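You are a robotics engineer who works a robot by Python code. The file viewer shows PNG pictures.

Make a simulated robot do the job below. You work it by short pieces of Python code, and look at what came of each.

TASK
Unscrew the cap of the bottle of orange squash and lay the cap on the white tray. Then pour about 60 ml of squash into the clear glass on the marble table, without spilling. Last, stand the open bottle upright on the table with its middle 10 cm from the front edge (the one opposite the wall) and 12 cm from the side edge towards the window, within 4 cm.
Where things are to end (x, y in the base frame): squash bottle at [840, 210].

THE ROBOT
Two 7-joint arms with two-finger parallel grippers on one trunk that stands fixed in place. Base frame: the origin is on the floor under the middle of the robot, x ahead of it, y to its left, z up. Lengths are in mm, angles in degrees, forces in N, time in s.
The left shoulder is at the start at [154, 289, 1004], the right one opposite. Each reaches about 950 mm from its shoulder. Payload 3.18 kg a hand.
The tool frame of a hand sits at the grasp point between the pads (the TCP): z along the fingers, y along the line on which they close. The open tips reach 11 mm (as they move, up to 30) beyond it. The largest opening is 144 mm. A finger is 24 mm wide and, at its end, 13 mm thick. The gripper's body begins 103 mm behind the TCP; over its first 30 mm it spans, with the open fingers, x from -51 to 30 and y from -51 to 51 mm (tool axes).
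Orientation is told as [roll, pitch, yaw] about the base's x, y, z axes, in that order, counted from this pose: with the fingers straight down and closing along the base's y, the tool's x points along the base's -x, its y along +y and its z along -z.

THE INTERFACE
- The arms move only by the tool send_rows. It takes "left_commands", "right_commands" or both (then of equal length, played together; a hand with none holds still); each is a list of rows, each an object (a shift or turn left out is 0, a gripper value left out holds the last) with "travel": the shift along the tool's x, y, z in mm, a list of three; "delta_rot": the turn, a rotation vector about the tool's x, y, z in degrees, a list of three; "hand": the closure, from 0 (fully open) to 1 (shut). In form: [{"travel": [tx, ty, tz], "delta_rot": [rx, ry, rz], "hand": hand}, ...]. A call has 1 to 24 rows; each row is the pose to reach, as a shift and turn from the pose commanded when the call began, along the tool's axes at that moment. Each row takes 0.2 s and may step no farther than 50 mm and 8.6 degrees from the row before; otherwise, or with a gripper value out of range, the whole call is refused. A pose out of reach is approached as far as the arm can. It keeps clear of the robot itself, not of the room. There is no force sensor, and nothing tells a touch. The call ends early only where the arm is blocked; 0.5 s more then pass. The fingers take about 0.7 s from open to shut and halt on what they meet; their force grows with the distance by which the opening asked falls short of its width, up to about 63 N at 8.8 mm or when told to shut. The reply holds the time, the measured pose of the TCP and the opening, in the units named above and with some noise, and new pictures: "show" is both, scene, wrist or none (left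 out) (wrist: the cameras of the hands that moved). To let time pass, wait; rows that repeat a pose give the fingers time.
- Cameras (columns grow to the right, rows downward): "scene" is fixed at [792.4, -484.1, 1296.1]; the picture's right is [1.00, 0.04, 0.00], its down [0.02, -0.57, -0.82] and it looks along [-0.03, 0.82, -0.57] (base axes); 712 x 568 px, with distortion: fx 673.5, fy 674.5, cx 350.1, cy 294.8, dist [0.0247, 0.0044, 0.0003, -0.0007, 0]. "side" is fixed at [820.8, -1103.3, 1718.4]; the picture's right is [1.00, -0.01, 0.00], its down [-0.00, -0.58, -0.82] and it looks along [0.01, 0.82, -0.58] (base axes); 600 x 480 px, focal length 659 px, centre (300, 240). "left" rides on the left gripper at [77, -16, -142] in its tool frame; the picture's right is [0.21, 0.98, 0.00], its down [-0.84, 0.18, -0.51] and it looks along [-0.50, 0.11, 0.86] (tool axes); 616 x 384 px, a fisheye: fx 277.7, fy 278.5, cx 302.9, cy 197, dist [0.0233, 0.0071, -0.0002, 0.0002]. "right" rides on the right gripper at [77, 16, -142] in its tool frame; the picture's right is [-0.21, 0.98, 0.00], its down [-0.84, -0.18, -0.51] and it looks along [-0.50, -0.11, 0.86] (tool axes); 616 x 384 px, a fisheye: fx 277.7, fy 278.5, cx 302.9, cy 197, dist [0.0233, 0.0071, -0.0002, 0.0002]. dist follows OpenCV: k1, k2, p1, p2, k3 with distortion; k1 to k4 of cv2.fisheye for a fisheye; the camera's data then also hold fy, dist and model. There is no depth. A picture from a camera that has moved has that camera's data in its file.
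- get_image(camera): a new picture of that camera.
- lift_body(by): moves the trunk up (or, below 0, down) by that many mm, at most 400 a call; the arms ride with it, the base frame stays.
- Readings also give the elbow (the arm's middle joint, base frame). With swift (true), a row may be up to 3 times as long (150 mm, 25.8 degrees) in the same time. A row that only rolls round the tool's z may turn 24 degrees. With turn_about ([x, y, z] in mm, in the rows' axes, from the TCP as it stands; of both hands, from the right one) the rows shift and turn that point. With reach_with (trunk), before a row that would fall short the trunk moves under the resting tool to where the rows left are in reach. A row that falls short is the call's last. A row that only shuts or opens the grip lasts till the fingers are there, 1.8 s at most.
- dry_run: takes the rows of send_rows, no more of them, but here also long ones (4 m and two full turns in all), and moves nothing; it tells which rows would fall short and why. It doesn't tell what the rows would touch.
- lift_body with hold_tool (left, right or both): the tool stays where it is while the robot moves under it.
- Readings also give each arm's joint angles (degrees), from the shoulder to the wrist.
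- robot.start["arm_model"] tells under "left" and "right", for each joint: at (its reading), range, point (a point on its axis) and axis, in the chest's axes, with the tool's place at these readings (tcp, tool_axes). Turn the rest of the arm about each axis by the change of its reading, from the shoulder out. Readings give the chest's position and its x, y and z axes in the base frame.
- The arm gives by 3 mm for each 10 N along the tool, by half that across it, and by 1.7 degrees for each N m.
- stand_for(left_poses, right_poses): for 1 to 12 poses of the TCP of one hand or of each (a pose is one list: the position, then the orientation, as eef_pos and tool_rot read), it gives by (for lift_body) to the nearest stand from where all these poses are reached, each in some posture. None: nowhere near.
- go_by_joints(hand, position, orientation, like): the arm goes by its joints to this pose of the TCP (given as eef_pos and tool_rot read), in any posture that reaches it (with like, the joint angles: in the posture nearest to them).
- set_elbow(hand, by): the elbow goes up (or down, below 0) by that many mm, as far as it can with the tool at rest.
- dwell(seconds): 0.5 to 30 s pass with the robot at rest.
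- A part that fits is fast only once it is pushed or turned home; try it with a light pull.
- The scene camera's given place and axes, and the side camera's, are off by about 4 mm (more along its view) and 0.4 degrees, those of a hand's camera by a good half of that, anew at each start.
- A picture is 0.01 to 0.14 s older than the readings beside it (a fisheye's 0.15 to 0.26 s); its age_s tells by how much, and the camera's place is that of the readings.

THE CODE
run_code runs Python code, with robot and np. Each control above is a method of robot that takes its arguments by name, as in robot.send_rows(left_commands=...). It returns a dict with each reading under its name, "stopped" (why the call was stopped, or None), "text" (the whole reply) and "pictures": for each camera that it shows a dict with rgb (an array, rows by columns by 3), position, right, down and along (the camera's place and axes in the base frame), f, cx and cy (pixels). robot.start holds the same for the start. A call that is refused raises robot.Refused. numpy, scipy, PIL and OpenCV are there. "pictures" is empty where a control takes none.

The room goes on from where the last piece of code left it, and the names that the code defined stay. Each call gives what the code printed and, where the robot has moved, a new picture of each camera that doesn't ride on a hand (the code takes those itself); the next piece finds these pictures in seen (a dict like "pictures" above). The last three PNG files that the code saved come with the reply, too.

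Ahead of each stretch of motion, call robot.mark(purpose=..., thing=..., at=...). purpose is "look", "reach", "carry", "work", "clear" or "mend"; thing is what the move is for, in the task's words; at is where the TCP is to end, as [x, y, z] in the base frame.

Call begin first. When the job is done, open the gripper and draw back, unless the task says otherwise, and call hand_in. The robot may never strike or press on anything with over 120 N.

Request:
begin()

```text
The code runs in /workdir/runs/start0.
time: 0.0
left_eef_pos: [443.4, 422.5, 879.9]
left_tool_rot: [0.0, 0.1, 0.1]
left_gripper_width: 143.9
left_joint angles: [102.6, 82.4, -45.9, 131.9, 163.7, -144.2, 108.8]
left_elbow: [227.8, 648.8, 1002.3]
right_eef_pos: [529.9, -39.2, 923.5]
right_tool_rot: [0.0, 0.1, 0.0]
right_gripper_width: 143.6
right_joint angles: [144.5, 18.2, -89.5, 103.7, -102.8, 112.6, -130.8]
right_elbow: [480.1, -372.6, 1149.5]
trunk travel left (down, up): [-93.0, 276.0]
chest position: [136.7, 0.4, 1013.6]
chest axes: [[0.8616, 0.0003, -0.5076], [-0.0004, 1.0, 0.0], [0.5076, 0.0002, 0.8616]]
at 0 s; pictures: scene, side
```

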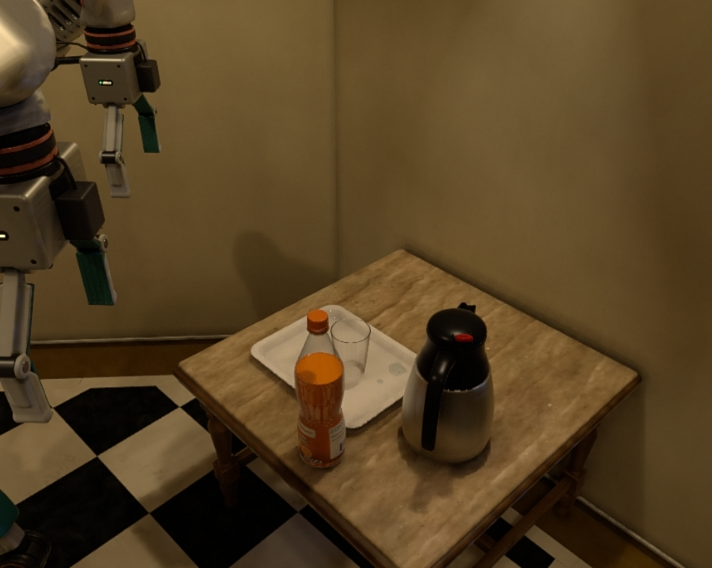

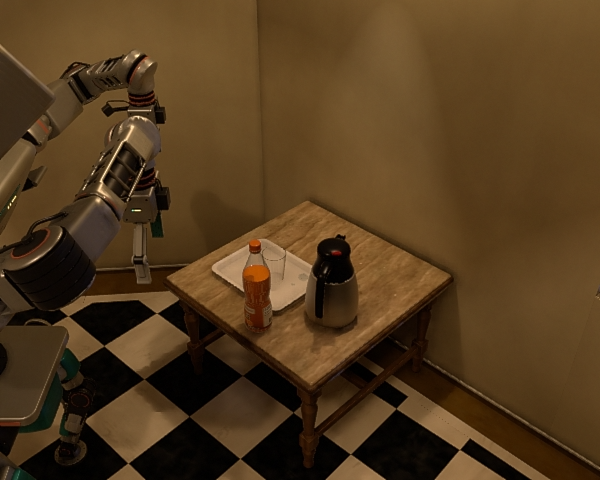

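```python
import numpy as np, cv2, json
from PIL import Image
s=robot.start
print(s.keys())
print({k:v for k,v in s.items() if k not in('pictures','text')})
for c,p in s['pictures'].items():
    print(c,{k:v for k,v in p.items() if k!='rgb'})
P={}
for c in ['scene','side','left','right']:
    r=robot.get_image(camera=c)
    P[c]=r['pictures'][c]
    print(c,{k:v for k,v in P[c].items() if k!='rgb'})
def save(img,name,sc=1,box=None):
    im=Image.fromarray(img)
    if box: im=im.crop(box)
    if sc!=1: im=im.resize((int(im.width*sc),int(im.height*sc)),Image.BICUBIC)
    im.save(name)
save(P['left']['rgb'],'l.png',2)
save(P['right']['rgb'],'r.png',2)
save(P['scene']['rgb'],'s.png',4,(230,270,520,490))
```

```text
dict_keys(['stopped', 'text', 'time', 'left_eef_pos', 'left_tool_rot', 'left_gripper_width', 'left_joint angles', 'left_elbow', 'right_eef_pos', 'right_tool_rot', 'right_gripper_width', 'right_joint angles', 'right_elbow', 'trunk travel left (down, up)', 'chest position', 'chest axes', 'pictures', 'arm_model'])
{'stopped': None, 'time': 0.0, 'left_eef_pos': [443.4, 422.5, 879.9], 'left_tool_rot': [0.0, 0.1, 0.1], 'left_gripper_width': 143.9, 'left_joint angles': [102.6, 82.4, -45.9, 131.9, 163.7, -144.2, 108.8], 'left_elbow': [227.8, 648.8, 1002.3], 'right_eef_pos': [529.9, -39.2, 923.5], 'right_tool_rot': [0.0, 0.1, 0.0], 'right_gripper_width': 143.6, 'right_joint angles': [144.5, 18.2, -89.5, 103.7, -102.8, 112.6, -130.8], 'right_elbow': [480.1, -372.6, 1149.5], 'trunk travel left (down, up)': [-93.0, 276.0], 'chest position': [136.7, 0.4, 1013.6], 'chest axes': [[0.8616, 0.0003, -0.5076], [-0.0004, 1.0, 0.0], [0.5076, 0.0002, 0.8616]], 'arm_model': {'left': {'at': [102.63, 82.44, -45.85, 131.89, 163.71, -144.16, 108.82], 'range': [[-66.0, 170.0], [-23.0, 147.0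], [-147.0, 147.0], [2.0, 144.0], [-164.0, 164.0], [-164.0, 164.0], [-172.0, 172.0]], 'point': [[20.0, 215.6, 0.0], [20.0, 288.6, 0.0], [34.0, 396.8, 3.1], [83.7, 646.5, 36.6], [132.1, 588.9, 119.5], [204.7, 421.6, 257.2], [232.6, 421.6, 209.8]], 'axis': [[0.0, -1.0, 0.0], [-0.2187, 0.0, 0.9758], [-0.1283, -0.9913, -0.0288], [0.8306, -0.0916, -0.5492], [-0.3177, 0.7321, -0.6026], [-0.9604, 0.2784, 0.0145], [-0.5078, 0.0001, 0.8615]], 'slides': [False, False, False, False, False, False, False], 'tcp': [332.2, 421.6, 40.9], 'tool_axes': [[-0.8615, -0.0012, -0.5078], [-0.001, 1.0, -0.0007], [0.5078, -0.0001, -0.8615]]}, 'right': {'at': [144.54, 18.16, -89.55, 103.71, -102.82, 112.64, -130.79], 'range': [[-66.0, 170.0], [-23.0, 147.0], [-147.0, 147.0], [2.0, 144.0], [-164.0, 164.0], [-164.0, 164.0], [-172.0, 172.0]], 'point': [[20.0, -215.6, 0.0], [20.0, -288.6, 0.0], [80.2, -322.6, 84.5], [226.2, -372.3, 289.8], [248.4, -267.5, 322.5], [257.2, -39.8, 337.9], [285.1, -39.8, 290.5]], 'axis': [[0.0, -1.0, 0.0], [0.8145, 0.0, -0.5802], [0.5513, -0.3117, 0.7739], [-0.8159, -0.0075, 0.5782], [0.0388, 0.997, 0.0676], [-0.311, 0.5656, -0.7638], [0.5077, 0.0, -0.8615]], 'slides': [False, False, False, False, False, False, False], 'tcp': [384.7, -39.7, 121.7], 'tool_axes': [[-0.8615, -0.0003, -0.5077], [-0.0002, 1.0, -0.0001], [0.5077, 0.0, -0.8615]]}}}
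scene {'position': array([ 792.4, -484.1, 1296.1]), 'right': array([0.9993, 0.0365, 0.    ]), 'down': array([ 0.0209, -0.572 , -0.82  ]), 'along': array([-0.03  ,  0.8194, -0.5724]), 'f': 673.5, 'cx': 350.1, 'cy': 294.8, 'fy': 674.5, 'dist': array([ 0.0247,  0.0044,  0.0003, -0.0007,  0.    ]), 'model': 'radial', 'age_s': 0.03}
right {'position': array([ 450.8,  -22.6, 1065.5]), 'right': array([2.099e-01, 9.777e-01, 9.000e-04]), 'down': array([ 0.8425, -0.1813,  0.5072]), 'along': array([ 0.496 , -0.1057, -0.8619]), 'f': 277.7, 'cx': 302.9, 'cy': 197.0, 'fy': 278.5, 'dist': array([ 0.0233,  0.0071, -0.0002,  0.0002]), 'model': 'fisheye', 'age_s': 0.257}
left {'position': array([ 367.9,  407.4, 1021.7]), 'right': array([-2.092e-01,  9.778e-01,  6.000e-04]), 'down': array([0.8424, 0.1798, 0.5079]), 'along': array([ 0.4966,  0.1068, -0.8614]), 'f': 277.7, 'cx': 302.9, 'cy': 197.0, 'fy': 278.5, 'dist': array([ 0.0233,  0.0071, -0.0002,  0.0002]), 'model': 'fisheye', 'age_s': 0.234}
side {'position': array([  820.8, -1103.3,  1718.4]), 'right': array([ 1.    , -0.0083,  0.    ]), 'down': array([-0.0048, -0.5776, -0.8163]), 'along': array([ 0.0067,  0.8163, -0.5776]), 'f': 659.4, 'cx': 300.0, 'cy': 240.0, 'age_s': 0.06}
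scene {'position': array([ 792.4, -484.1, 1296.1]), 'right': array([0.9993, 0.0365, 0.    ]), 'down': array([ 0.0209, -0.572 , -0.82  ]), 'along': array([-0.03  ,  0.8194, -0.5724]), 'f': 673.5, 'cx': 350.1, 'cy': 294.8, 'fy': 674.5, 'dist': array([ 0.0247,  0.0044,  0.0003, -0.0007,  0.    ]), 'model': 'radial', 'age_s': 0.03}
side {'position': array([  820.8, -1103.3,  1718.4]), 'right': array([ 1.    , -0.0083,  0.    ]), 'down': array([-0.0048, -0.5776, -0.8163]), 'along': array([ 0.0067,  0.8163, -0.5776]), 'f': 659.4, 'cx': 300.0, 'cy': 240.0, 'age_s': 0.06}
left {'position': array([ 367.9,  407.4, 1021.7]), 'right': array([-2.092e-01,  9.778e-01,  6.000e-04]), 'down': array([0.8424, 0.1798, 0.5079]), 'along': array([ 0.4966,  0.1068, -0.8614]), 'f': 277.7, 'cx': 302.9, 'cy': 197.0, 'fy': 278.5, 'dist': array([ 0.0233,  0.0071, -0.0002,  0.0002]), 'model': 'fisheye', 'age_s': 0.234}
right {'position': array([ 450.8,  -22.6, 1065.5]), 'right': array([2.099e-01, 9.777e-01, 9.000e-04]), 'down': array([ 0.8425, -0.1813,  0.5072]), 'along': array([ 0.496 , -0.1057, -0.8619]), 'f': 277.7, 'cx': 302.9, 'cy': 197.0, 'fy': 278.5, 'dist': array([ 0.0233,  0.0071, -0.0002,  0.0002]), 'model': 'fisheye', 'age_s': 0.257}
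at 0 s; pictures: l.png, r.png, s.png
```

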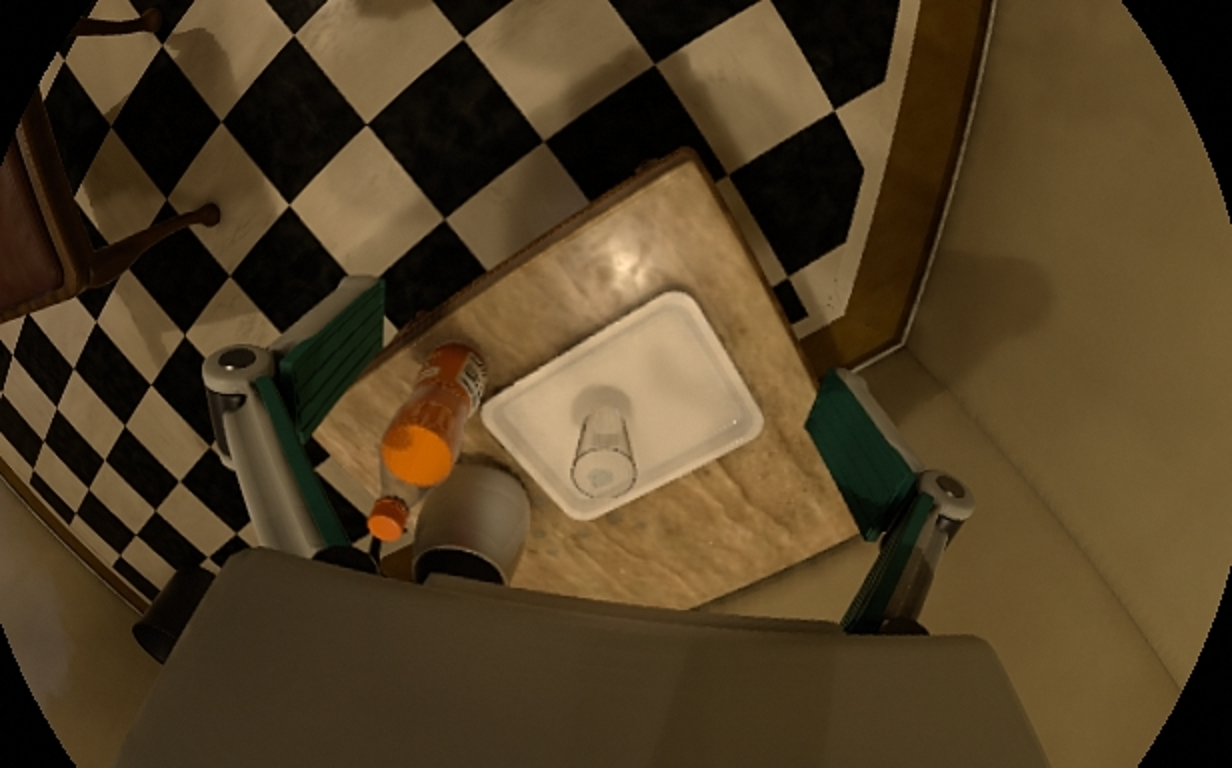

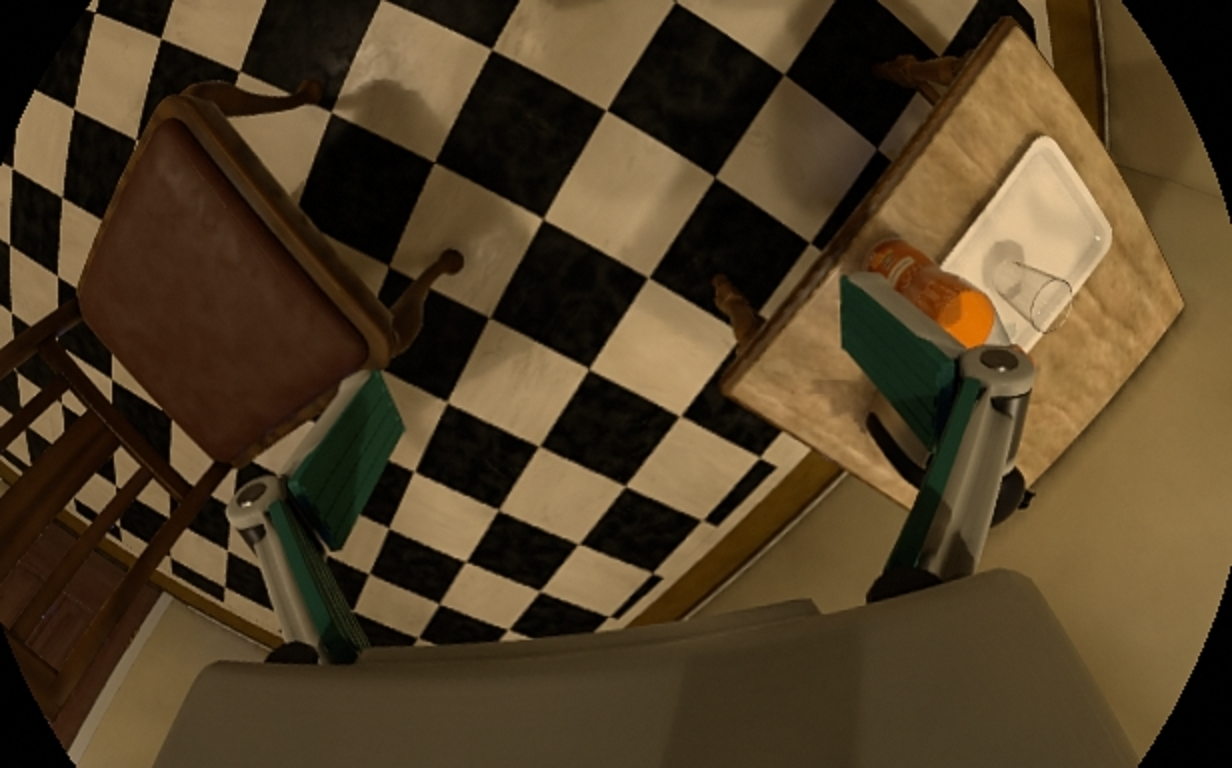

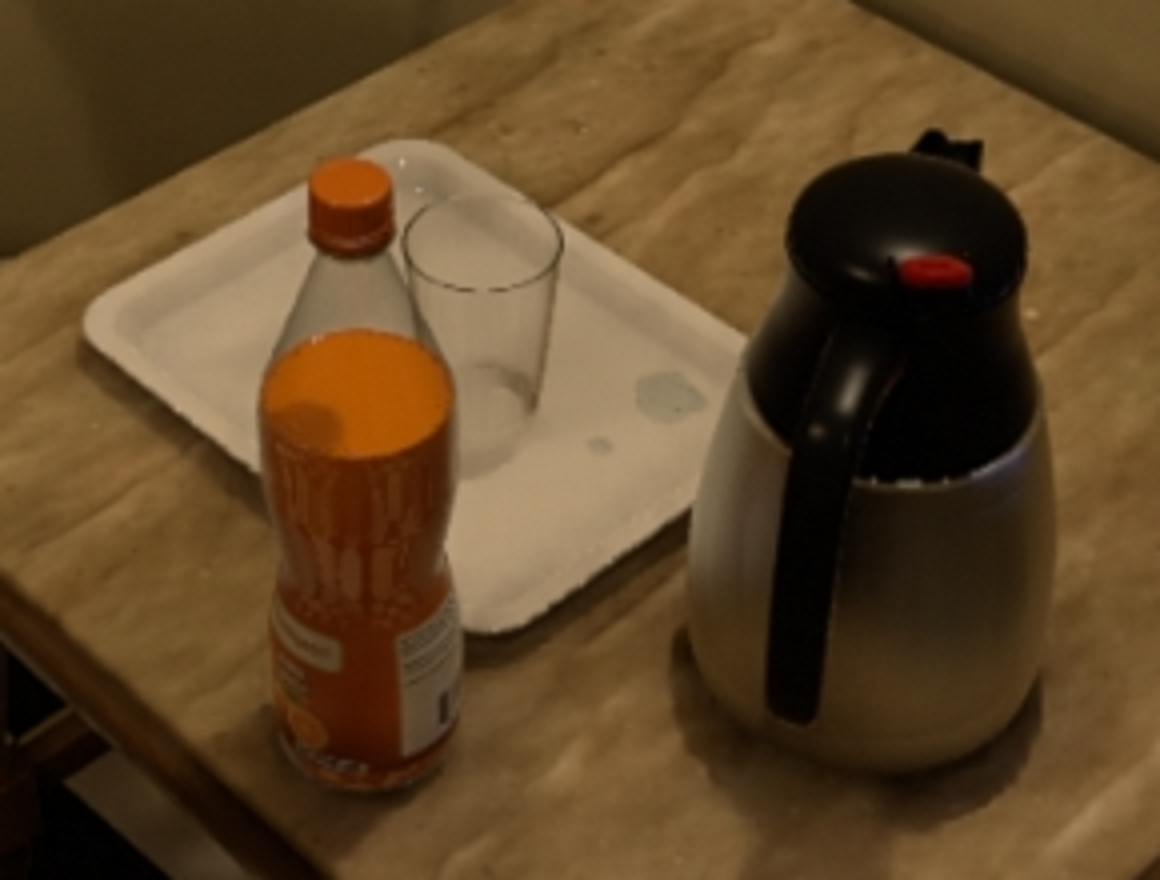

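```python
from scipy.spatial.transform import Rotation as Rot
from scipy.optimize import least_squares
def Kof(p): return np.array([[p['f'],0,p['cx']],[0,p.get('fy',p['f']),p['cy']],[0,0,1.]])
def Rc(p): return np.array([p['right'],p['down'],p['along']],float)
def ray(p,u,v):
    pt=np.array([[[u,v]]],float);K=Kof(p)
    m=p.get('model')
    if m=='fisheye': n=cv2.fisheye.undistortPoints(pt,K,np.array(p['dist'],float))[0,0]
    elif m: n=cv2.undistortPoints(pt,K,np.array(p['dist'],float))[0,0]
    else: n=np.array([(u-p['cx'])/p['f'],(v-p['cy'])/p['f']])
    d=Rc(p).T@np.array([n[0],n[1],1.]);return np.array(p['position'],float),d/np.linalg.norm(d)
def proj(p,X):
    X=np.atleast_2d(np.array(X,float));c=(X-p['position'])@Rc(p).T;K=Kof(p);m=p.get('model')
    if m=='fisheye':
        r=np.hypot(c[:,0],c[:,1]);th=np.arctan2(r,c[:,2]);k=p['dist']
        td=th*(1+k[0]*th**2+k[1]*th**4+k[2]*th**6+k[3]*th**8)
        return np.stack([K[0,0]*td*c[:,0]/r+K[0,2],K[1,1]*td*c[:,1]/r+K[1,2]],1)
    d=np.array(p['dist'],float) if m else np.zeros(5)
    return cv2.projectPoints(c,np.zeros(3),np.zeros(3),K,d)[0][:,0]
def onz(p,u,v,z):
    o,d=ray(p,u,v);return o+d*(z-o[2])/d[2]
def tri(obs):
    A=np.zeros((3,3));b=np.zeros(3);rs=[ray(*o) for o in obs]
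    for o,d in rs:
        M=np.eye(3)-np.outer(d,d);A+=M;b+=M@o
    X=np.linalg.solve(A,b)
    return X.round(1),[round(float(np.linalg.norm(np.cross(X-o,d))),1) for o,d in rs]
def avg(c,n=6):
    ps=[robot.get_image(camera=c)['pictures'][c] for i in range(n)]
    p=dict(ps[-1]);p['rgb']=np.mean([q['rgb'].astype(float) for q in ps],0).round().astype(np.uint8)
    for k in('position','right','down','along'): p[k]=np.mean([q[k] for q in ps],0)
    return p
from PIL import ImageDraw
def zoom(p,box,sc,name,gain=1.0,step=10,pts=None,gamma=1.0):
    a=p['rgb'] if isinstance(p,dict) else p
    a=(np.clip((a/255.)**gamma*gain,0,1)*255).astype(np.uint8)
    im=Image.fromarray(a).crop(box);im=im.resize((im.width*sc,im.height*sc),Image.BICUBIC)
    d=ImageDraw.Draw(im)
    for u in range(-(-box[0]//step)*step,box[2],step):
        x=(u-box[0]+.5)*sc;d.line([x,0,x,6],fill=(0,255,255));d.text((x+2,6),str(u),fill=(0,255,255))
    for v in range(-(-box[1]//step)*step,box[3],step):
        y=(v-box[1]+.5)*sc;d.line([0,y,6,y],fill=(0,255,255));d.text((8,y-5),str(v),fill=(0,255,255))
    if pts is not None:
        for u,v in pts:
            x=(u-box[0]+.5)*sc;y=(v-box[1]+.5)*sc;d.ellipse([x-1,y-1,x+1,y+1],fill=(0,255,0))
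    im.save(name)
P={c:avg(c) for c in ['scene','side','left','right']}
zoom(P['scene'],(270,295,400,480),6,'s.png',1.4)
zoom(P['side'],(150,190,470,410),4,'d.png',1.5,20)
zoom(P['left'],(150,60,440,320),4,'l.png',1.3,20)
```

```text
at 0 s; pictures: s.png, d.png, l.png
```

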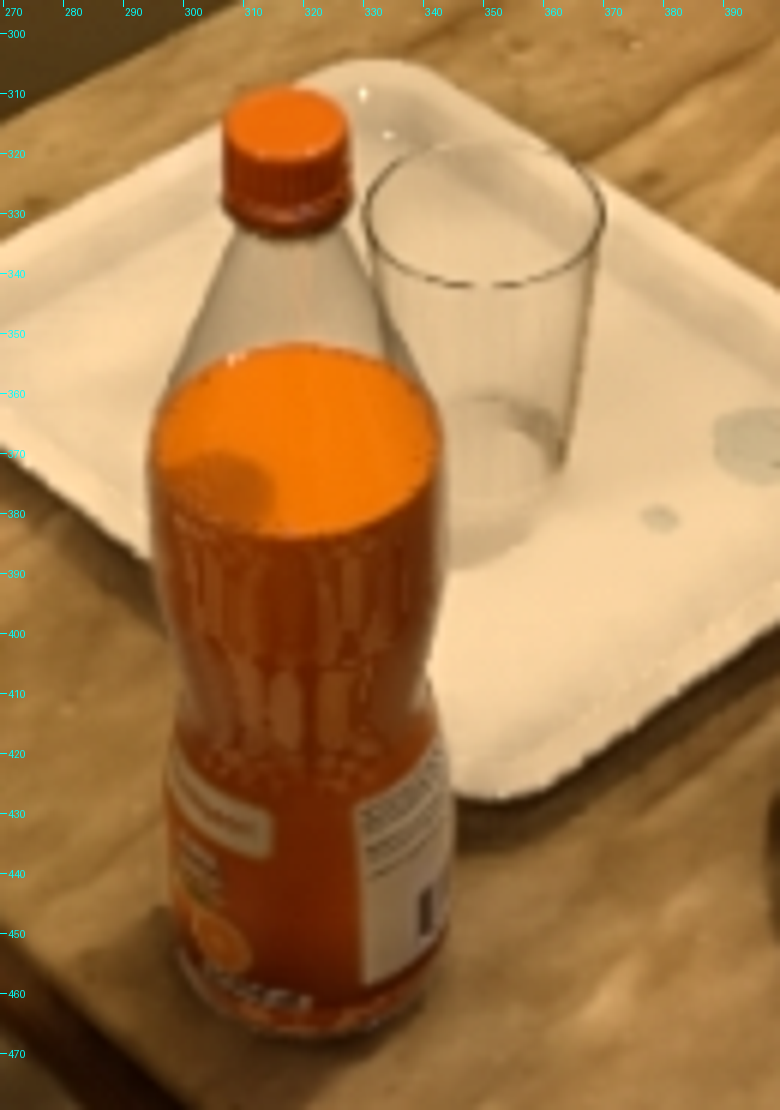

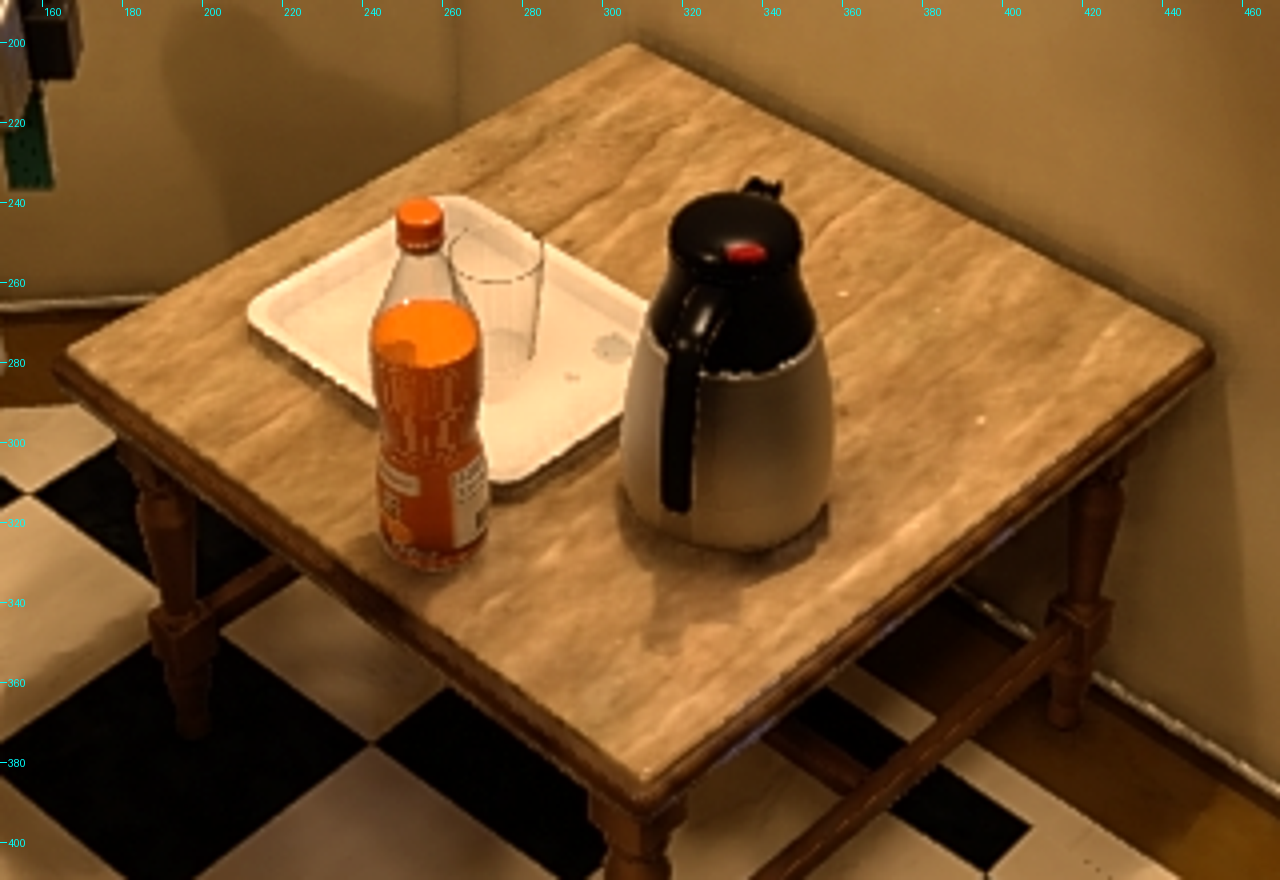

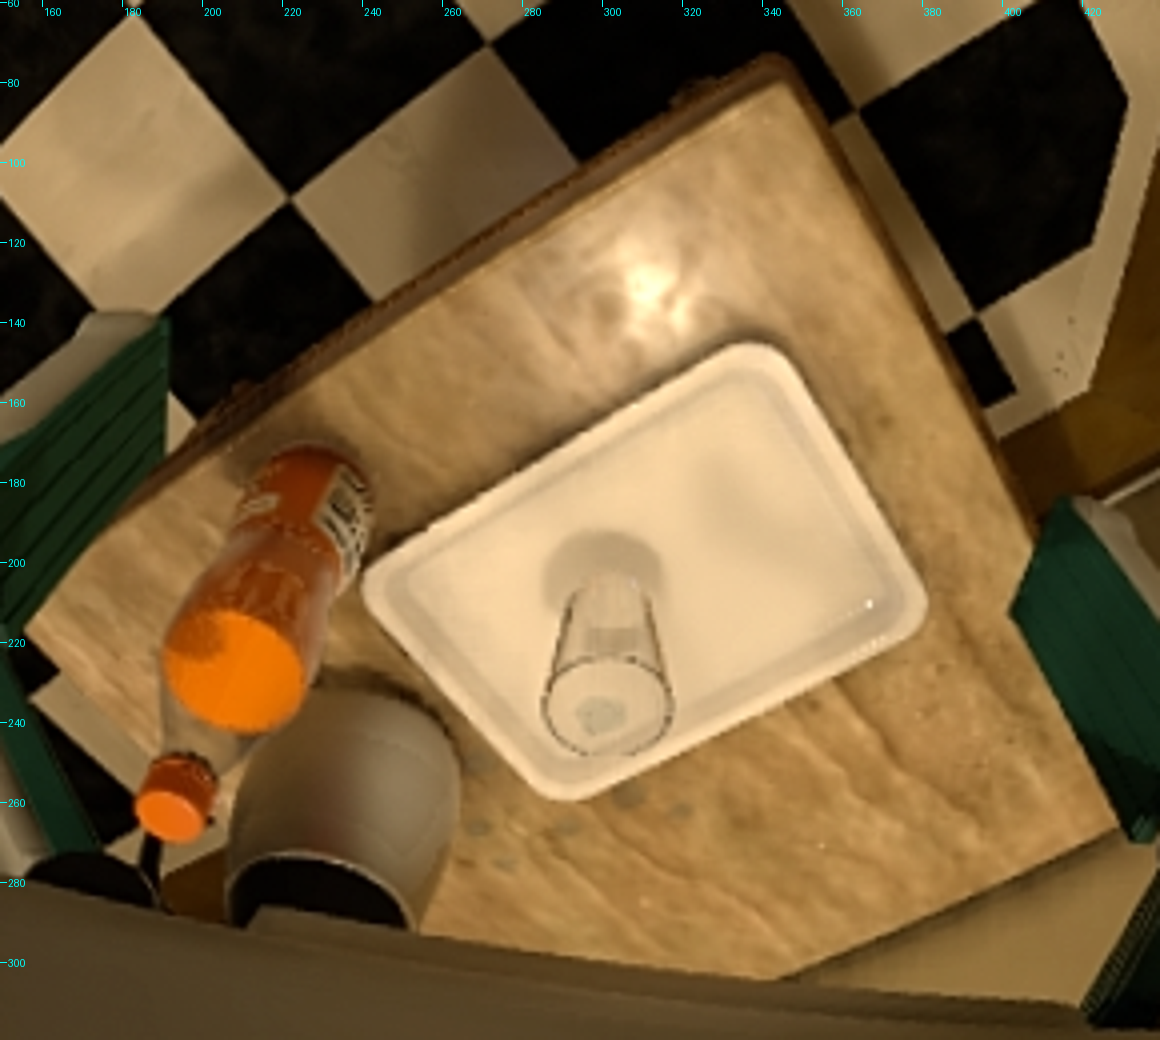

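```python
S,D,L,Rr=P['scene'],P['side'],P['left'],P['right']
print('cap top',tri([(S,317,315),(D,254.3,242.3),(L,191.5,263.3)]))
print('glass rim',tri([(S,350.2,330),(D,273.5,252.8),(L,301.3,235.7),(Rr,526,152)]))
print('liquid',tri([(S,319,367.8),(D,256,272.5),(L,208,227.2),(Rr,484,159)]))
print('corner A',tri([(S,178,363),(D,166,277),(L,345,79.5),(Rr,508,12)]))
print('corner near',tri([(D,310.5,385),(L,155.5,216),(Rr,365,195)]))
print('corner far',tri([(S,402,250),(D,307,200),(Rr,592,153)]))
print('corner right',tri([(S,637,373),(D,450.5,275)]))
zoom(Rr,(340,0,610,280),4,'r.png',1.3,20)
zoom(S,(160,230,660,568),2,'s.png',1.4,20)
```

```text
cap top (array([712.3, 296.6, 714.7]), [3.6, 5.3, 6.3])
glass rim (array([751.7, 489.9, 536.1]), [5.3, 7.3, 6.2, 5.4])
liquid (array([710.2, 298.9, 611.9]), [5.7, 6.7, 4.9, 7.2])
corner A (array([413.9, 508.1, 432.7]), [5.8, 5.9, 1.5, 8.3])
corner near (array([858.9,  74. , 419.8]), [3.7, 8.2, 10.2])
corner far (array([866.8, 980.8, 417.5]), [4.4, 7.4, 3.9])
corner right (array([1301.9,  504.3,  441.8]), [2.4, 2.4])
at 0 s; pictures: r.png, s.png
```

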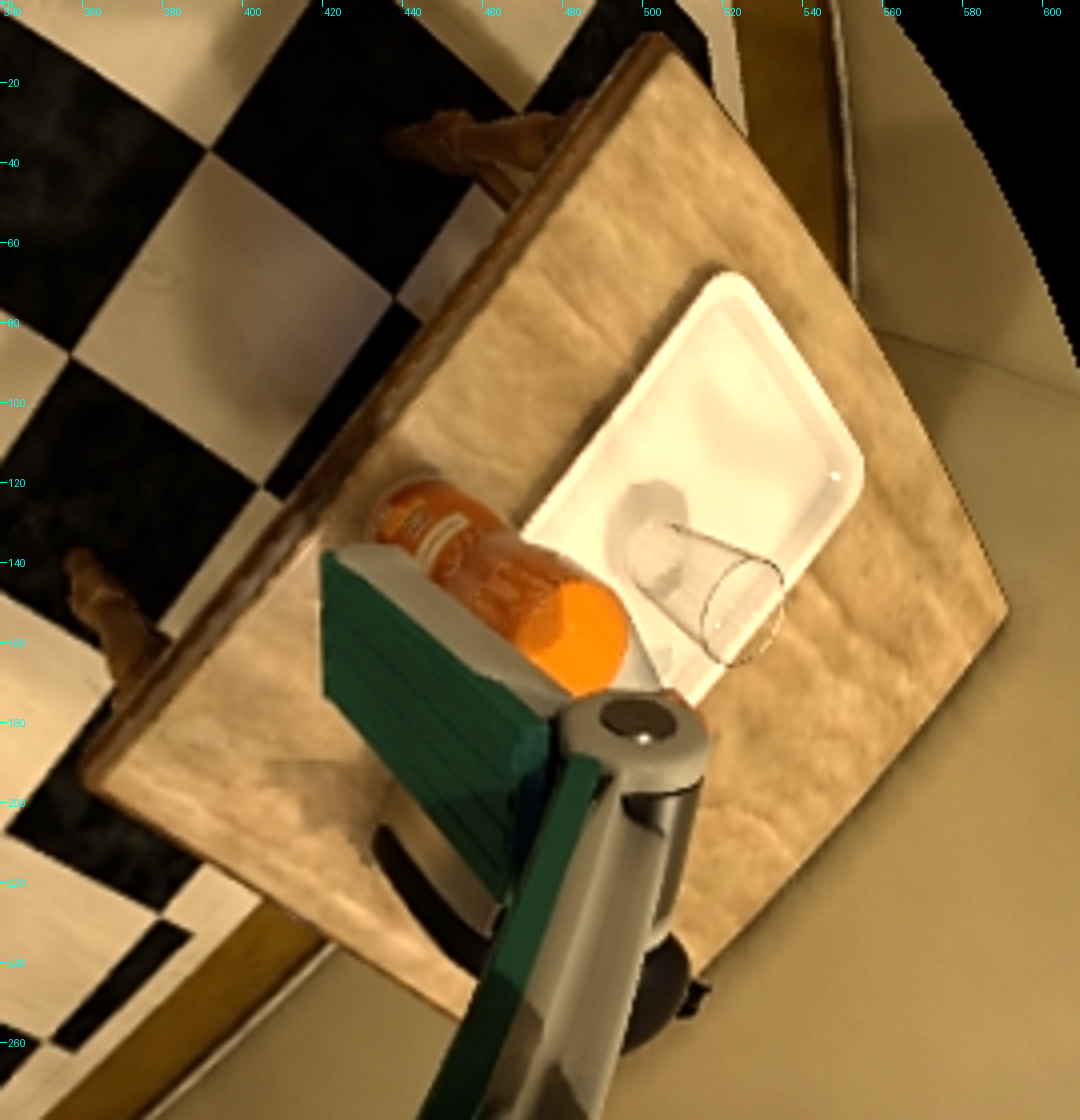

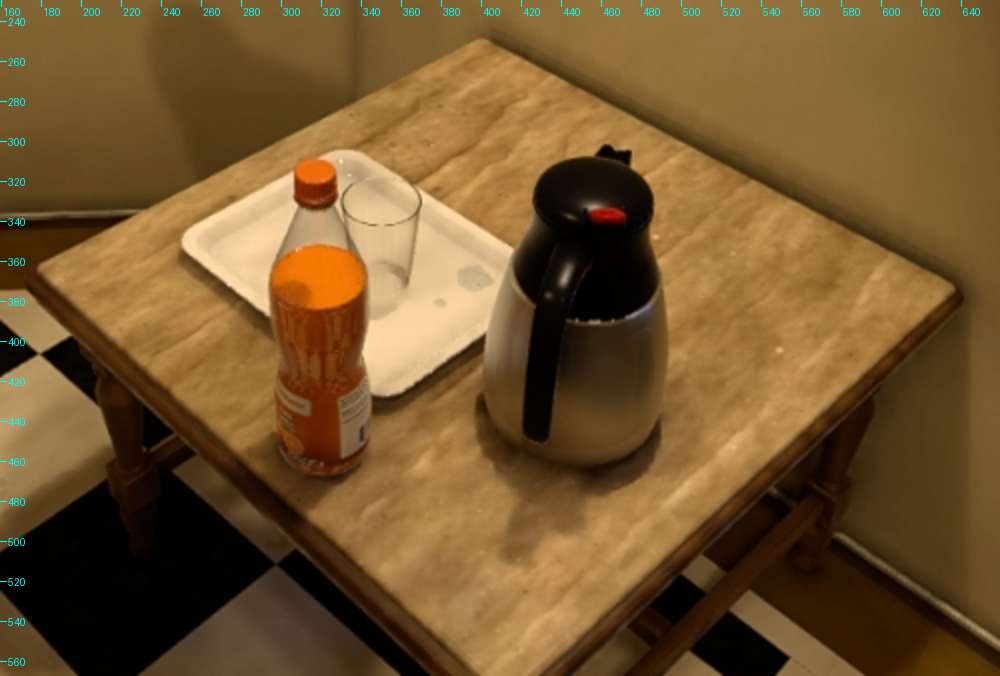

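```python
def subpix(p,uv,w=4):
    g=cv2.cvtColor(p['rgb'],cv2.COLOR_RGB2GRAY).astype(np.float32)
    c=np.array(uv,np.float32).reshape(-1,1,2).copy()
    return cv2.cornerSubPix(g,c,(w,w),(-1,-1),(3,50,0.001))[:,0].astype(float)
seeds=[(Rr,304,56),(Rr,272,108),(Rr,246,25),(Rr,218,81),(Rr,325,138),(Rr,358,89),(Rr,392,37),(Rr,294,184),(Rr,244,159),(Rr,405,122),(L,183,62),(L,222,109),(L,271,70),(L,231,19),(L,327,33),(S,97,457),(S,149,513),(S,298,511),(S,179,406),(D,242,375),(D,156,313)]
for p,u,v in seeds:
    q=subpix(p,[(u,v)])[0];print((u,v),q.round(1),onz(p,*q,0).round(0))
```

```text
(304, 56) [302.8  54.8] [477. -28.   0.]
(272, 108) [271.3 109.3] [ 654. -190.    0.]
(246, 25) [245.5  24.5] [ 315. -205.    0.]
(218, 81) [216.8  81. ] [ 491. -368.    0.]
(325, 138) [323.9 138.5] [816. -14.   0.]
(358, 89) [357.2  88.4] [640. 149.   0.]
(392, 37) [391.7  36.8] [462. 312.   0.]
(294, 184) [294.2 184.3] [ 993. -177.    0.]
(244, 159) [244.5 158.6] [ 830. -353.    0.]
(405, 122) [404.7 121.2] [802. 326.   0.]
(183, 62) [182.9  61.9] [484. -21.   0.]
(222, 109) [221.9 109.2] [645. 154.   0.]
(271, 70) [271.6  70.3] [470. 316.   0.]
(231, 19) [231.3  19. ] [308. 141.   0.]
(327, 33) [327.   31.8] [294. 477.   0.]
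(97, 457) [ 96.7 455.8] [119. 648.   0.]
(149, 513) [148.7 512.6] [296. 485.   0.]
(298, 511) [297.6 511.7] [636. 499.   0.]
(179, 406) [179.2 406.5] [281. 826.   0.]
(242, 375) [242.5 375.5] [633. 507.  -0.]
(156, 313) [156.6 313.1] [277. 836.   0.]
at 0 s; pictures: none, as the robot has not moved
```

```python
def grid(g,ij):
    a=g[2];e1=np.array([np.cos(a),np.sin(a),0]);e2=np.array([-np.sin(a),np.cos(a),0])
    ij=np.array(ij,float);return np.array([g[0],g[1],0])+g[3]*(ij[:,:1]*e1+ij[:,1:]*e2)
g0=np.array([643,152,np.radians(47.3),240.])
ijs=np.array([(i,j) for i in range(-6,5) for j in range(-6,5)])
cams={'scene':S,'side':D,'left':L,'right':Rr}
def checkers(p,g,tol=5):
    G=grid(g,ijs);out=[];gray=cv2.cvtColor(p['rgb'],cv2.COLOR_RGB2GRAY).astype(float);H,W=gray.shape
    for ij,X in zip(ijs,G):
        if (X-p['position'])@p['along']<200: continue
        uv=proj(p,X)[0]
        if not(12<uv[0]<W-12 and 12<uv[1]<H-12): continue
        q=subpix(p,[uv],4)[0]
        if np.linalg.norm(q-uv)>tol or np.linalg.norm(q-uv)<1e-3: continue
        vals=[]
        for d in[(1,1),(-1,-1),(1,-1),(-1,1)]:
            w=proj(p,grid(g,[ij+0.13*np.array(d)]))[0]+q-uv
            vals.append(gray[int(np.clip(round(w[1]),0,H-1)),int(np.clip(round(w[0]),0,W-1))])
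        a,b=vals[:2],vals[2:]
        if min(a)>2.2*max(b)+8 or min(b)>2.2*max(a)+8: out.append((ij,q))
    return out
CH={c:checkers(p,g0) for c,p in cams.items()}
print({c:len(v) for c,v in CH.items()})
def adj(p,d):
    q=dict(p);R=Rot.from_rotvec(np.radians(d[3:])).as_matrix()
    q['position']=p['position']+d[:3]
    for k in('right','down','along'): q[k]=R@p[k]
    return q
feat={'cap':[('scene',317,315),('side',254.3,242.3),('left',191.5,263.3)],
'rim':[('scene',350.2,330),('side',273.5,252.8),('left',301.3,235.7),('right',525.2,152.3)],
'liq':[('scene',319,367.8),('side',256,272.5),('left',208,227.2),('right',483,158.6)],
'A':[('scene',178,363.5),('side',166,277),('left',345,79.5),('right',507,12.5)],
'near':[('side',310.5,385),('left',155.5,216),('right',364.5,195)],
'far':[('scene',402,249),('side',307,200),('right',591,151.5)],
'rightc':[('scene',637,373),('side',450.5,275)],
'stain':[('scene',396,368.5),('side',302.3,275.8),('left',299.7,238)],
}
names=list(cams);fn=list(feat)
X0=np.array([tri([(cams[c],u,v) for c,u,v in feat[k]])[0] for k in fn])
def res(x):
    g=x[:4];dc=x[4:28].reshape(4,6);X=x[28:].reshape(-1,3);r=[]
    cc={c:adj(cams[c],dc[i]) for i,c in enumerate(names)}
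    for i,c in enumerate(names):
        k=1 if i<2 else .6
        r+=list(dc[i,:3]/(4*k))+list(dc[i,3:]/(.35*k))
        if CH[c]: r+=list(((proj(cc[c],grid(g,[a for a,b in CH[c]]))-np.array([b for a,b in CH[c]]))/0.35).ravel())
    for k,Xk in zip(fn,X):
        for c,u,v in feat[k]: r+=list((proj(cc[c],Xk)[0]-(u,v))/(0.45 if k in('cap','rim','liq','stain') else .9))
    zs=[X[fn.index(k),2] for k in('A','near','far','rightc')]
    r+=list((np.array(zs)-np.mean(zs))/.5)
    return np.array(r)
o=least_squares(res,np.r_[g0,np.zeros(24),X0.ravel()],loss='soft_l1')
x=o.x;print(x[:4],np.degrees(x[2]));print(x[4:28].reshape(4,6).round(2));
for k,Xk in zip(fn,x[28:].reshape(-1,3)):print(k,Xk.round(1))
print(np.std(o.fun),np.abs(o.fun).max())
DC={c:x[4:28].reshape(4,6)[i] for i,c in enumerate(names)};gfit=x[:4]
C={c:adj(cams[c],DC[c]) for c in names}
for k in fn: print(k,tri([(C[c],u,v) for c,u,v in feat[k]]))
```

```text
{'scene': 3, 'side': 13, 'left': 26, 'right': 37}
[646.8457077  148.36357092   0.82609122 239.92048106] 47.33154021297919
[[-3.68  0.49  0.19 -0.3  -0.05  0.07]
 [-0.55  0.06 -0.64 -0.34 -0.02  0.04]
 [-1.15  0.45  4.85 -0.25 -0.07  0.02]
 [ 5.6  -0.67 -2.13  0.02 -0.1  -0.03]]
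cap [712.2 291.  712.2]
rim [752.9 484.9 533.1]
liq [712.1 292.3 610.7]
A [413.9 508.2 420.6]
near [858.3  65.2 420.5]
far [863.4 959.2 420.5]
rightc [1306.1  516.3  420.5]
stain [840.4 498.1 431.8]
0.7504946886271024 5.180908651033052
cap (array([712.1, 291.1, 712.2]), [0.2, 0.1, 0.3])
rim (array([752.9, 484.8, 533. ]), [0.4, 0.2, 0.9, 0.7])
liq (array([711.1, 293.1, 610.1]), [1.1, 1.3, 2.0, 3.7])
A (array([414.2, 506.8, 422.9]), [0.1, 1.1, 0.6, 1.3])
near (array([862.2,  68.1, 418.2]), [5.6, 10.3, 5.6])
far (array([863.2, 961. , 419.2]), [1.2, 1.5, 1.0])
rightc (array([1308.2,  521.1,  416.1]), [0.3, 0.3])
stain (array([840.1, 498.1, 432.3]), [0.8, 1.1, 0.7])
at 0 s; pictures: none, as the robot has not moved
```

```python
S,D,L,Rr=[C[c] for c in names]
def circ(c,r,n=90):
    t=np.linspace(0,2*np.pi,n,endpoint=False);return np.array(c)+r*np.stack([np.cos(t),np.sin(t),0*t],1)
# radii along bottle axis from silhouette in scene
def rad(p,u,v,ax):
    o,d=ray(p,u,v);t=((np.array(ax)-o[:2])@d[:2])/(d[:2]@d[:2]);X=o+t*d
    return round(float(np.linalg.norm(X[:2]-ax)),1),round(float(X[2]),1)
B=np.array([712.1,291.1])
for u,v in[(306.5,316),(327.6,316),(306.6,323),(327.8,323),(306.3,328),(328.4,328),(309,334),(326.5,333),(302.5,348),(335,348),(297,360),(341,360),(294.3,370),(343.5,370),(294.5,385),(343.7,385),(296.5,398),(342.5,398),(299,410),(340.5,407),(297,422),(344,420),(297,435),(345.3,435),(298,448),(344.5,448)]:
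    print((u,v),rad(S,u,v,B))
G=np.array([752.9,484.8])
for u,v in[(330.2,330),(370.2,330),(363.8,370)]:print('glass',rad(S,u,v,G))
for u,v in[(285,236),(317.6,236),(291.5,208),(311.5,208)]:print('glassL',rad(L,u,v,G))
print('bottle bottom front',[onz(S,321,467,z).round(0) for z in(420,425,430)])
print('thermos top',tri([(S,457,328),(D,333,246)]), 'red',tri([(S,464,337.5),(D,335.7,252.3)]))
print('tray',[onz(L,u,v,440).round(0) for u,v in[(240,207),(337,145),(381,211),(290,259.5)]])
print('tray S',[onz(S,u,v,440).round(0) for u,v in[(251,351),(333,304),(352,428)]])
pts=np.vstack([circ([*B,712.2],16.5),circ([*B,610.5],38),circ([*B,425],35),circ([*G,533],36.5),circ([*G,432],27)])
zoom(S,(270,295,400,480),6,'s.png',1.4,pts=proj(S,pts))
zoom(L,(170,160,330,280),7,'l.png',1.3,pts=proj(L,pts))
```

```text
(306.5, 316) (15.2, 711.2)
(327.6, 316) (15.1, 709.8)
(306.6, 323) (15.6, 698.5)
(327.8, 323) (15.2, 697.1)
(306.3, 328) (16.3, 689.4)
(328.4, 328) (15.9, 687.8)
(309, 334) (12.8, 677.9)
(326.5, 333) (13.0, 678.6)
(302.5, 348) (23.4, 652.2)
(335, 348) (25.1, 649.9)
(297, 360) (32.5, 629.8)
(341, 360) (33.9, 626.5)
(294.3, 370) (37.5, 610.5)
(343.5, 370) (37.6, 606.5)
(294.5, 385) (38.6, 579.8)
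(343.7, 385) (37.8, 575.5)
(296.5, 398) (36.8, 552.0)
(342.5, 398) (35.8, 547.6)
(299, 410) (34.0, 525.4)
(340.5, 407) (32.4, 527.9)
(297, 422) (38.3, 499.1)
(344, 420) (37.9, 498.8)
(297, 435) (39.6, 469.3)
(345.3, 435) (39.9, 464.1)
(298, 448) (39.3, 438.2)
(344.5, 448) (38.5, 432.8)
glass (36.7, 534.5)
glass (36.4, 534.6)
glass (25.9, 437.2)
glassL (36.6, 538.0)
glassL (36.9, 536.4)
glassL (26.5, 419.3)
glassL (25.8, 417.8)
bottle bottom front [array([713., 262., 420.]), array([713., 258., 425.]), array([714., 254., 430.])]
thermos top (array([917.9, 306.5, 685.2]), [2.3, 2.3]) red (array([924.3, 278.6, 687.6]), [0.2, 0.2])
tray [array([768., 328., 440.]), array([558., 525., 440.]), array([704., 685., 440.]), array([917., 485., 440.])]
tray S [array([556., 529., 440.]), array([708., 693., 440.]), array([762., 332., 440.])]
at 0 s; pictures: s.png, l.png
```

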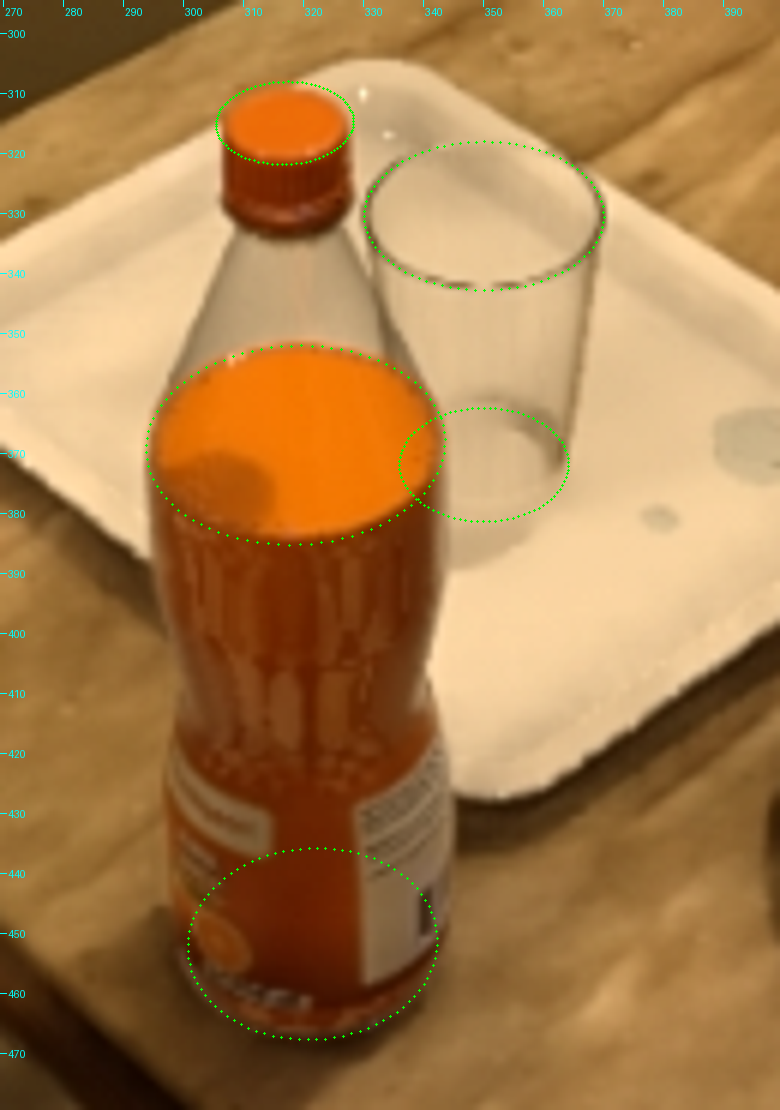

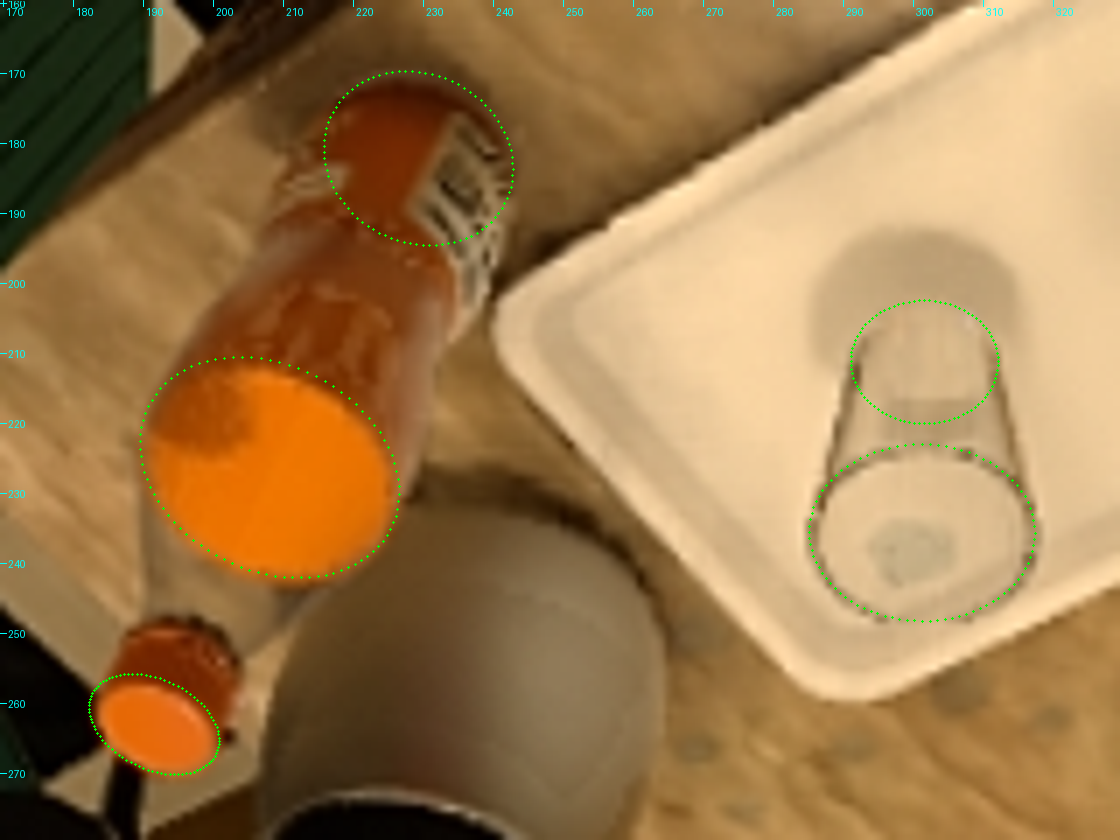

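```python
R0=np.diag([-1.,1,-1])
def R_of(rpy): return Rot.from_euler('xyz',rpy,degrees=True).as_matrix()@R0
def rpy_of(R): return Rot.from_matrix(R@R0.T).as_euler('xyz',degrees=True)
def Rax(ax,deg): ax=np.array(ax,float);return Rot.from_rotvec(np.radians(deg)*ax/np.linalg.norm(ax)).as_matrix()
def side(phi,down,flip=False):
    R=R_of([0,-90+down,phi])
    return R@Rax([0,0,1],180) if flip else R
def pl(p,R): return [float(v) for v in list(p)+list(rpy_of(R))]
def sf(hand,poses):
    r=robot.stand_for(**{hand+'_poses':[pl(p,R) for p,R in poses]})
    return r
r=sf('right',[([712,291,540],side(45,20))]);print(r)
def pourpose(Rg,psi,tilt,mouth,h=170):
    d=np.array([np.cos(np.radians(psi)),np.sin(np.radians(psi)),0]);T=Rax(np.cross([0,0,1],d),tilt)
    return np.array(mouth)-h*T[:,2],T@Rg
```

```text
{'stopped': None, 'text': 'by: None', 'by': None, 'pictures': {}}
at 0 s; pictures: scene, side
```

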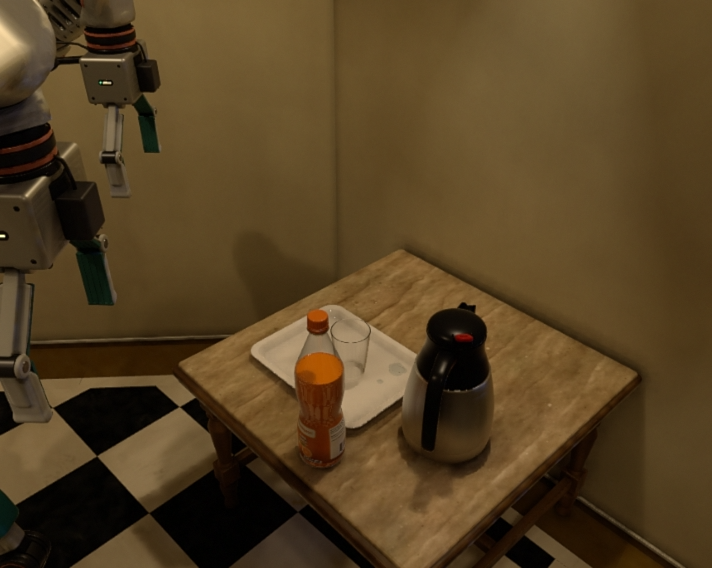

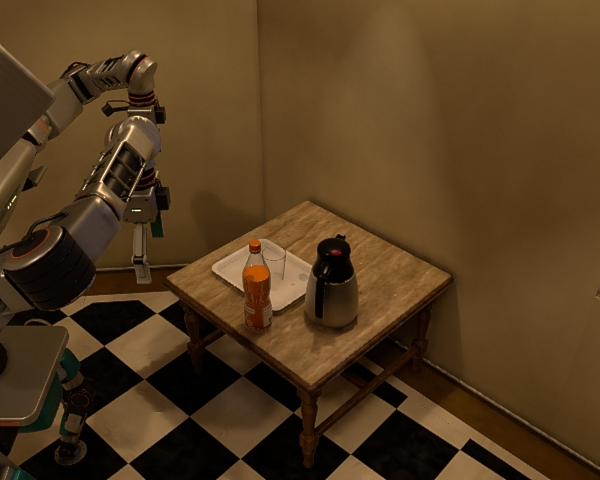

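```python
AM=robot.start['arm_model']
def fk_chest(h,q,allp=False):
    m=AM[h];R=np.eye(3);t=np.zeros(3);pts=[];axs=[]
    for i in range(7):
        a=np.array(m['axis'][i]);a=a/np.linalg.norm(a);p=np.array(m['point'][i])
        pts.append(R@p+t);axs.append(R@a)
        Ri=Rot.from_rotvec(np.radians(q[i]-m['at'][i])*a).as_matrix()
        t=R@(p-Ri@p)+t;R=R@Ri
    T=R@np.array(m['tool_axes']).T
    return (R@np.array(m['tcp'])+t,T,np.array(pts),np.array(axs)) if allp else (R@np.array(m['tcp'])+t,T)
def chest_of(r): return np.array(r['chest position']),np.array(r['chest axes']).T
CH0=chest_of(robot.start)
for h in AM:
    p,T,pts,_=fk_chest(h,AM[h]['at'],True);print(h,CH0[0]+CH0[1]@p,rpy_of(CH0[1]@T));print((CH0[0]+pts@CH0[1].T).round(0))
import time
t0=time.time()
for z in(540,580):
  for phi in(30,45,60):
    print(z,phi,[(dn,fl,sf('right',[([712,291,z],side(phi,dn,fl))])['by']) for dn in(10,30,45) for fl in(0,1)])
print(time.time()-t0)
```

```text
left [443.51572 422.10784 880.21472] [-0.00618293 -0.01277677  0.09101166]
[[ 154.  216. 1003.]
 [ 154.  289. 1003.]
 [ 167.  397.  999.]
 [ 227.  647. 1003.]
 [ 311.  589. 1050.]
 [ 443.  422. 1131.]
 [ 443.  422. 1076.]]
right [529.94832 -39.16025 923.183  ] [-0.00013523 -0.00784475  0.03675761]
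[[ 154. -215. 1003.]
 [ 154. -288. 1003.]
 [ 249. -322. 1046.]
 [ 479. -372. 1148.]
 [ 515. -267. 1165.]
 [ 530.  -39. 1174.]
 [ 530.  -39. 1119.]]
540 30 [(10, 0, None), (10, 1, None), (30, 0, None), (30, 1, None), (45, 0, None), (45, 1, None)]
540 45 [(10, 0, None), (10, 1, None), (30, 0, None), (30, 1, None), (45, 0, None), (45, 1, None)]
540 60 [(10, 0, None), (10, 1, None), (30, 0, None), (30, 1, None), (45, 0, None), (45, 1, None)]
580 30 [(10, 0, None), (10, 1, None), (30, 0, None), (30, 1, None), (45, 0, None), (45, 1, None)]
580 45 [(10, 0, None), (10, 1, None), (30, 0, 0.0), (30, 1, None), (45, 0, None), (45, 1, None)]
580 60 [(10, 0, None), (10, 1, None), (30, 0, 0.0), (30, 1, None), (45, 0, None), (45, 1, None)]
6.169723987579346
at 0 s; pictures: scene, side
```

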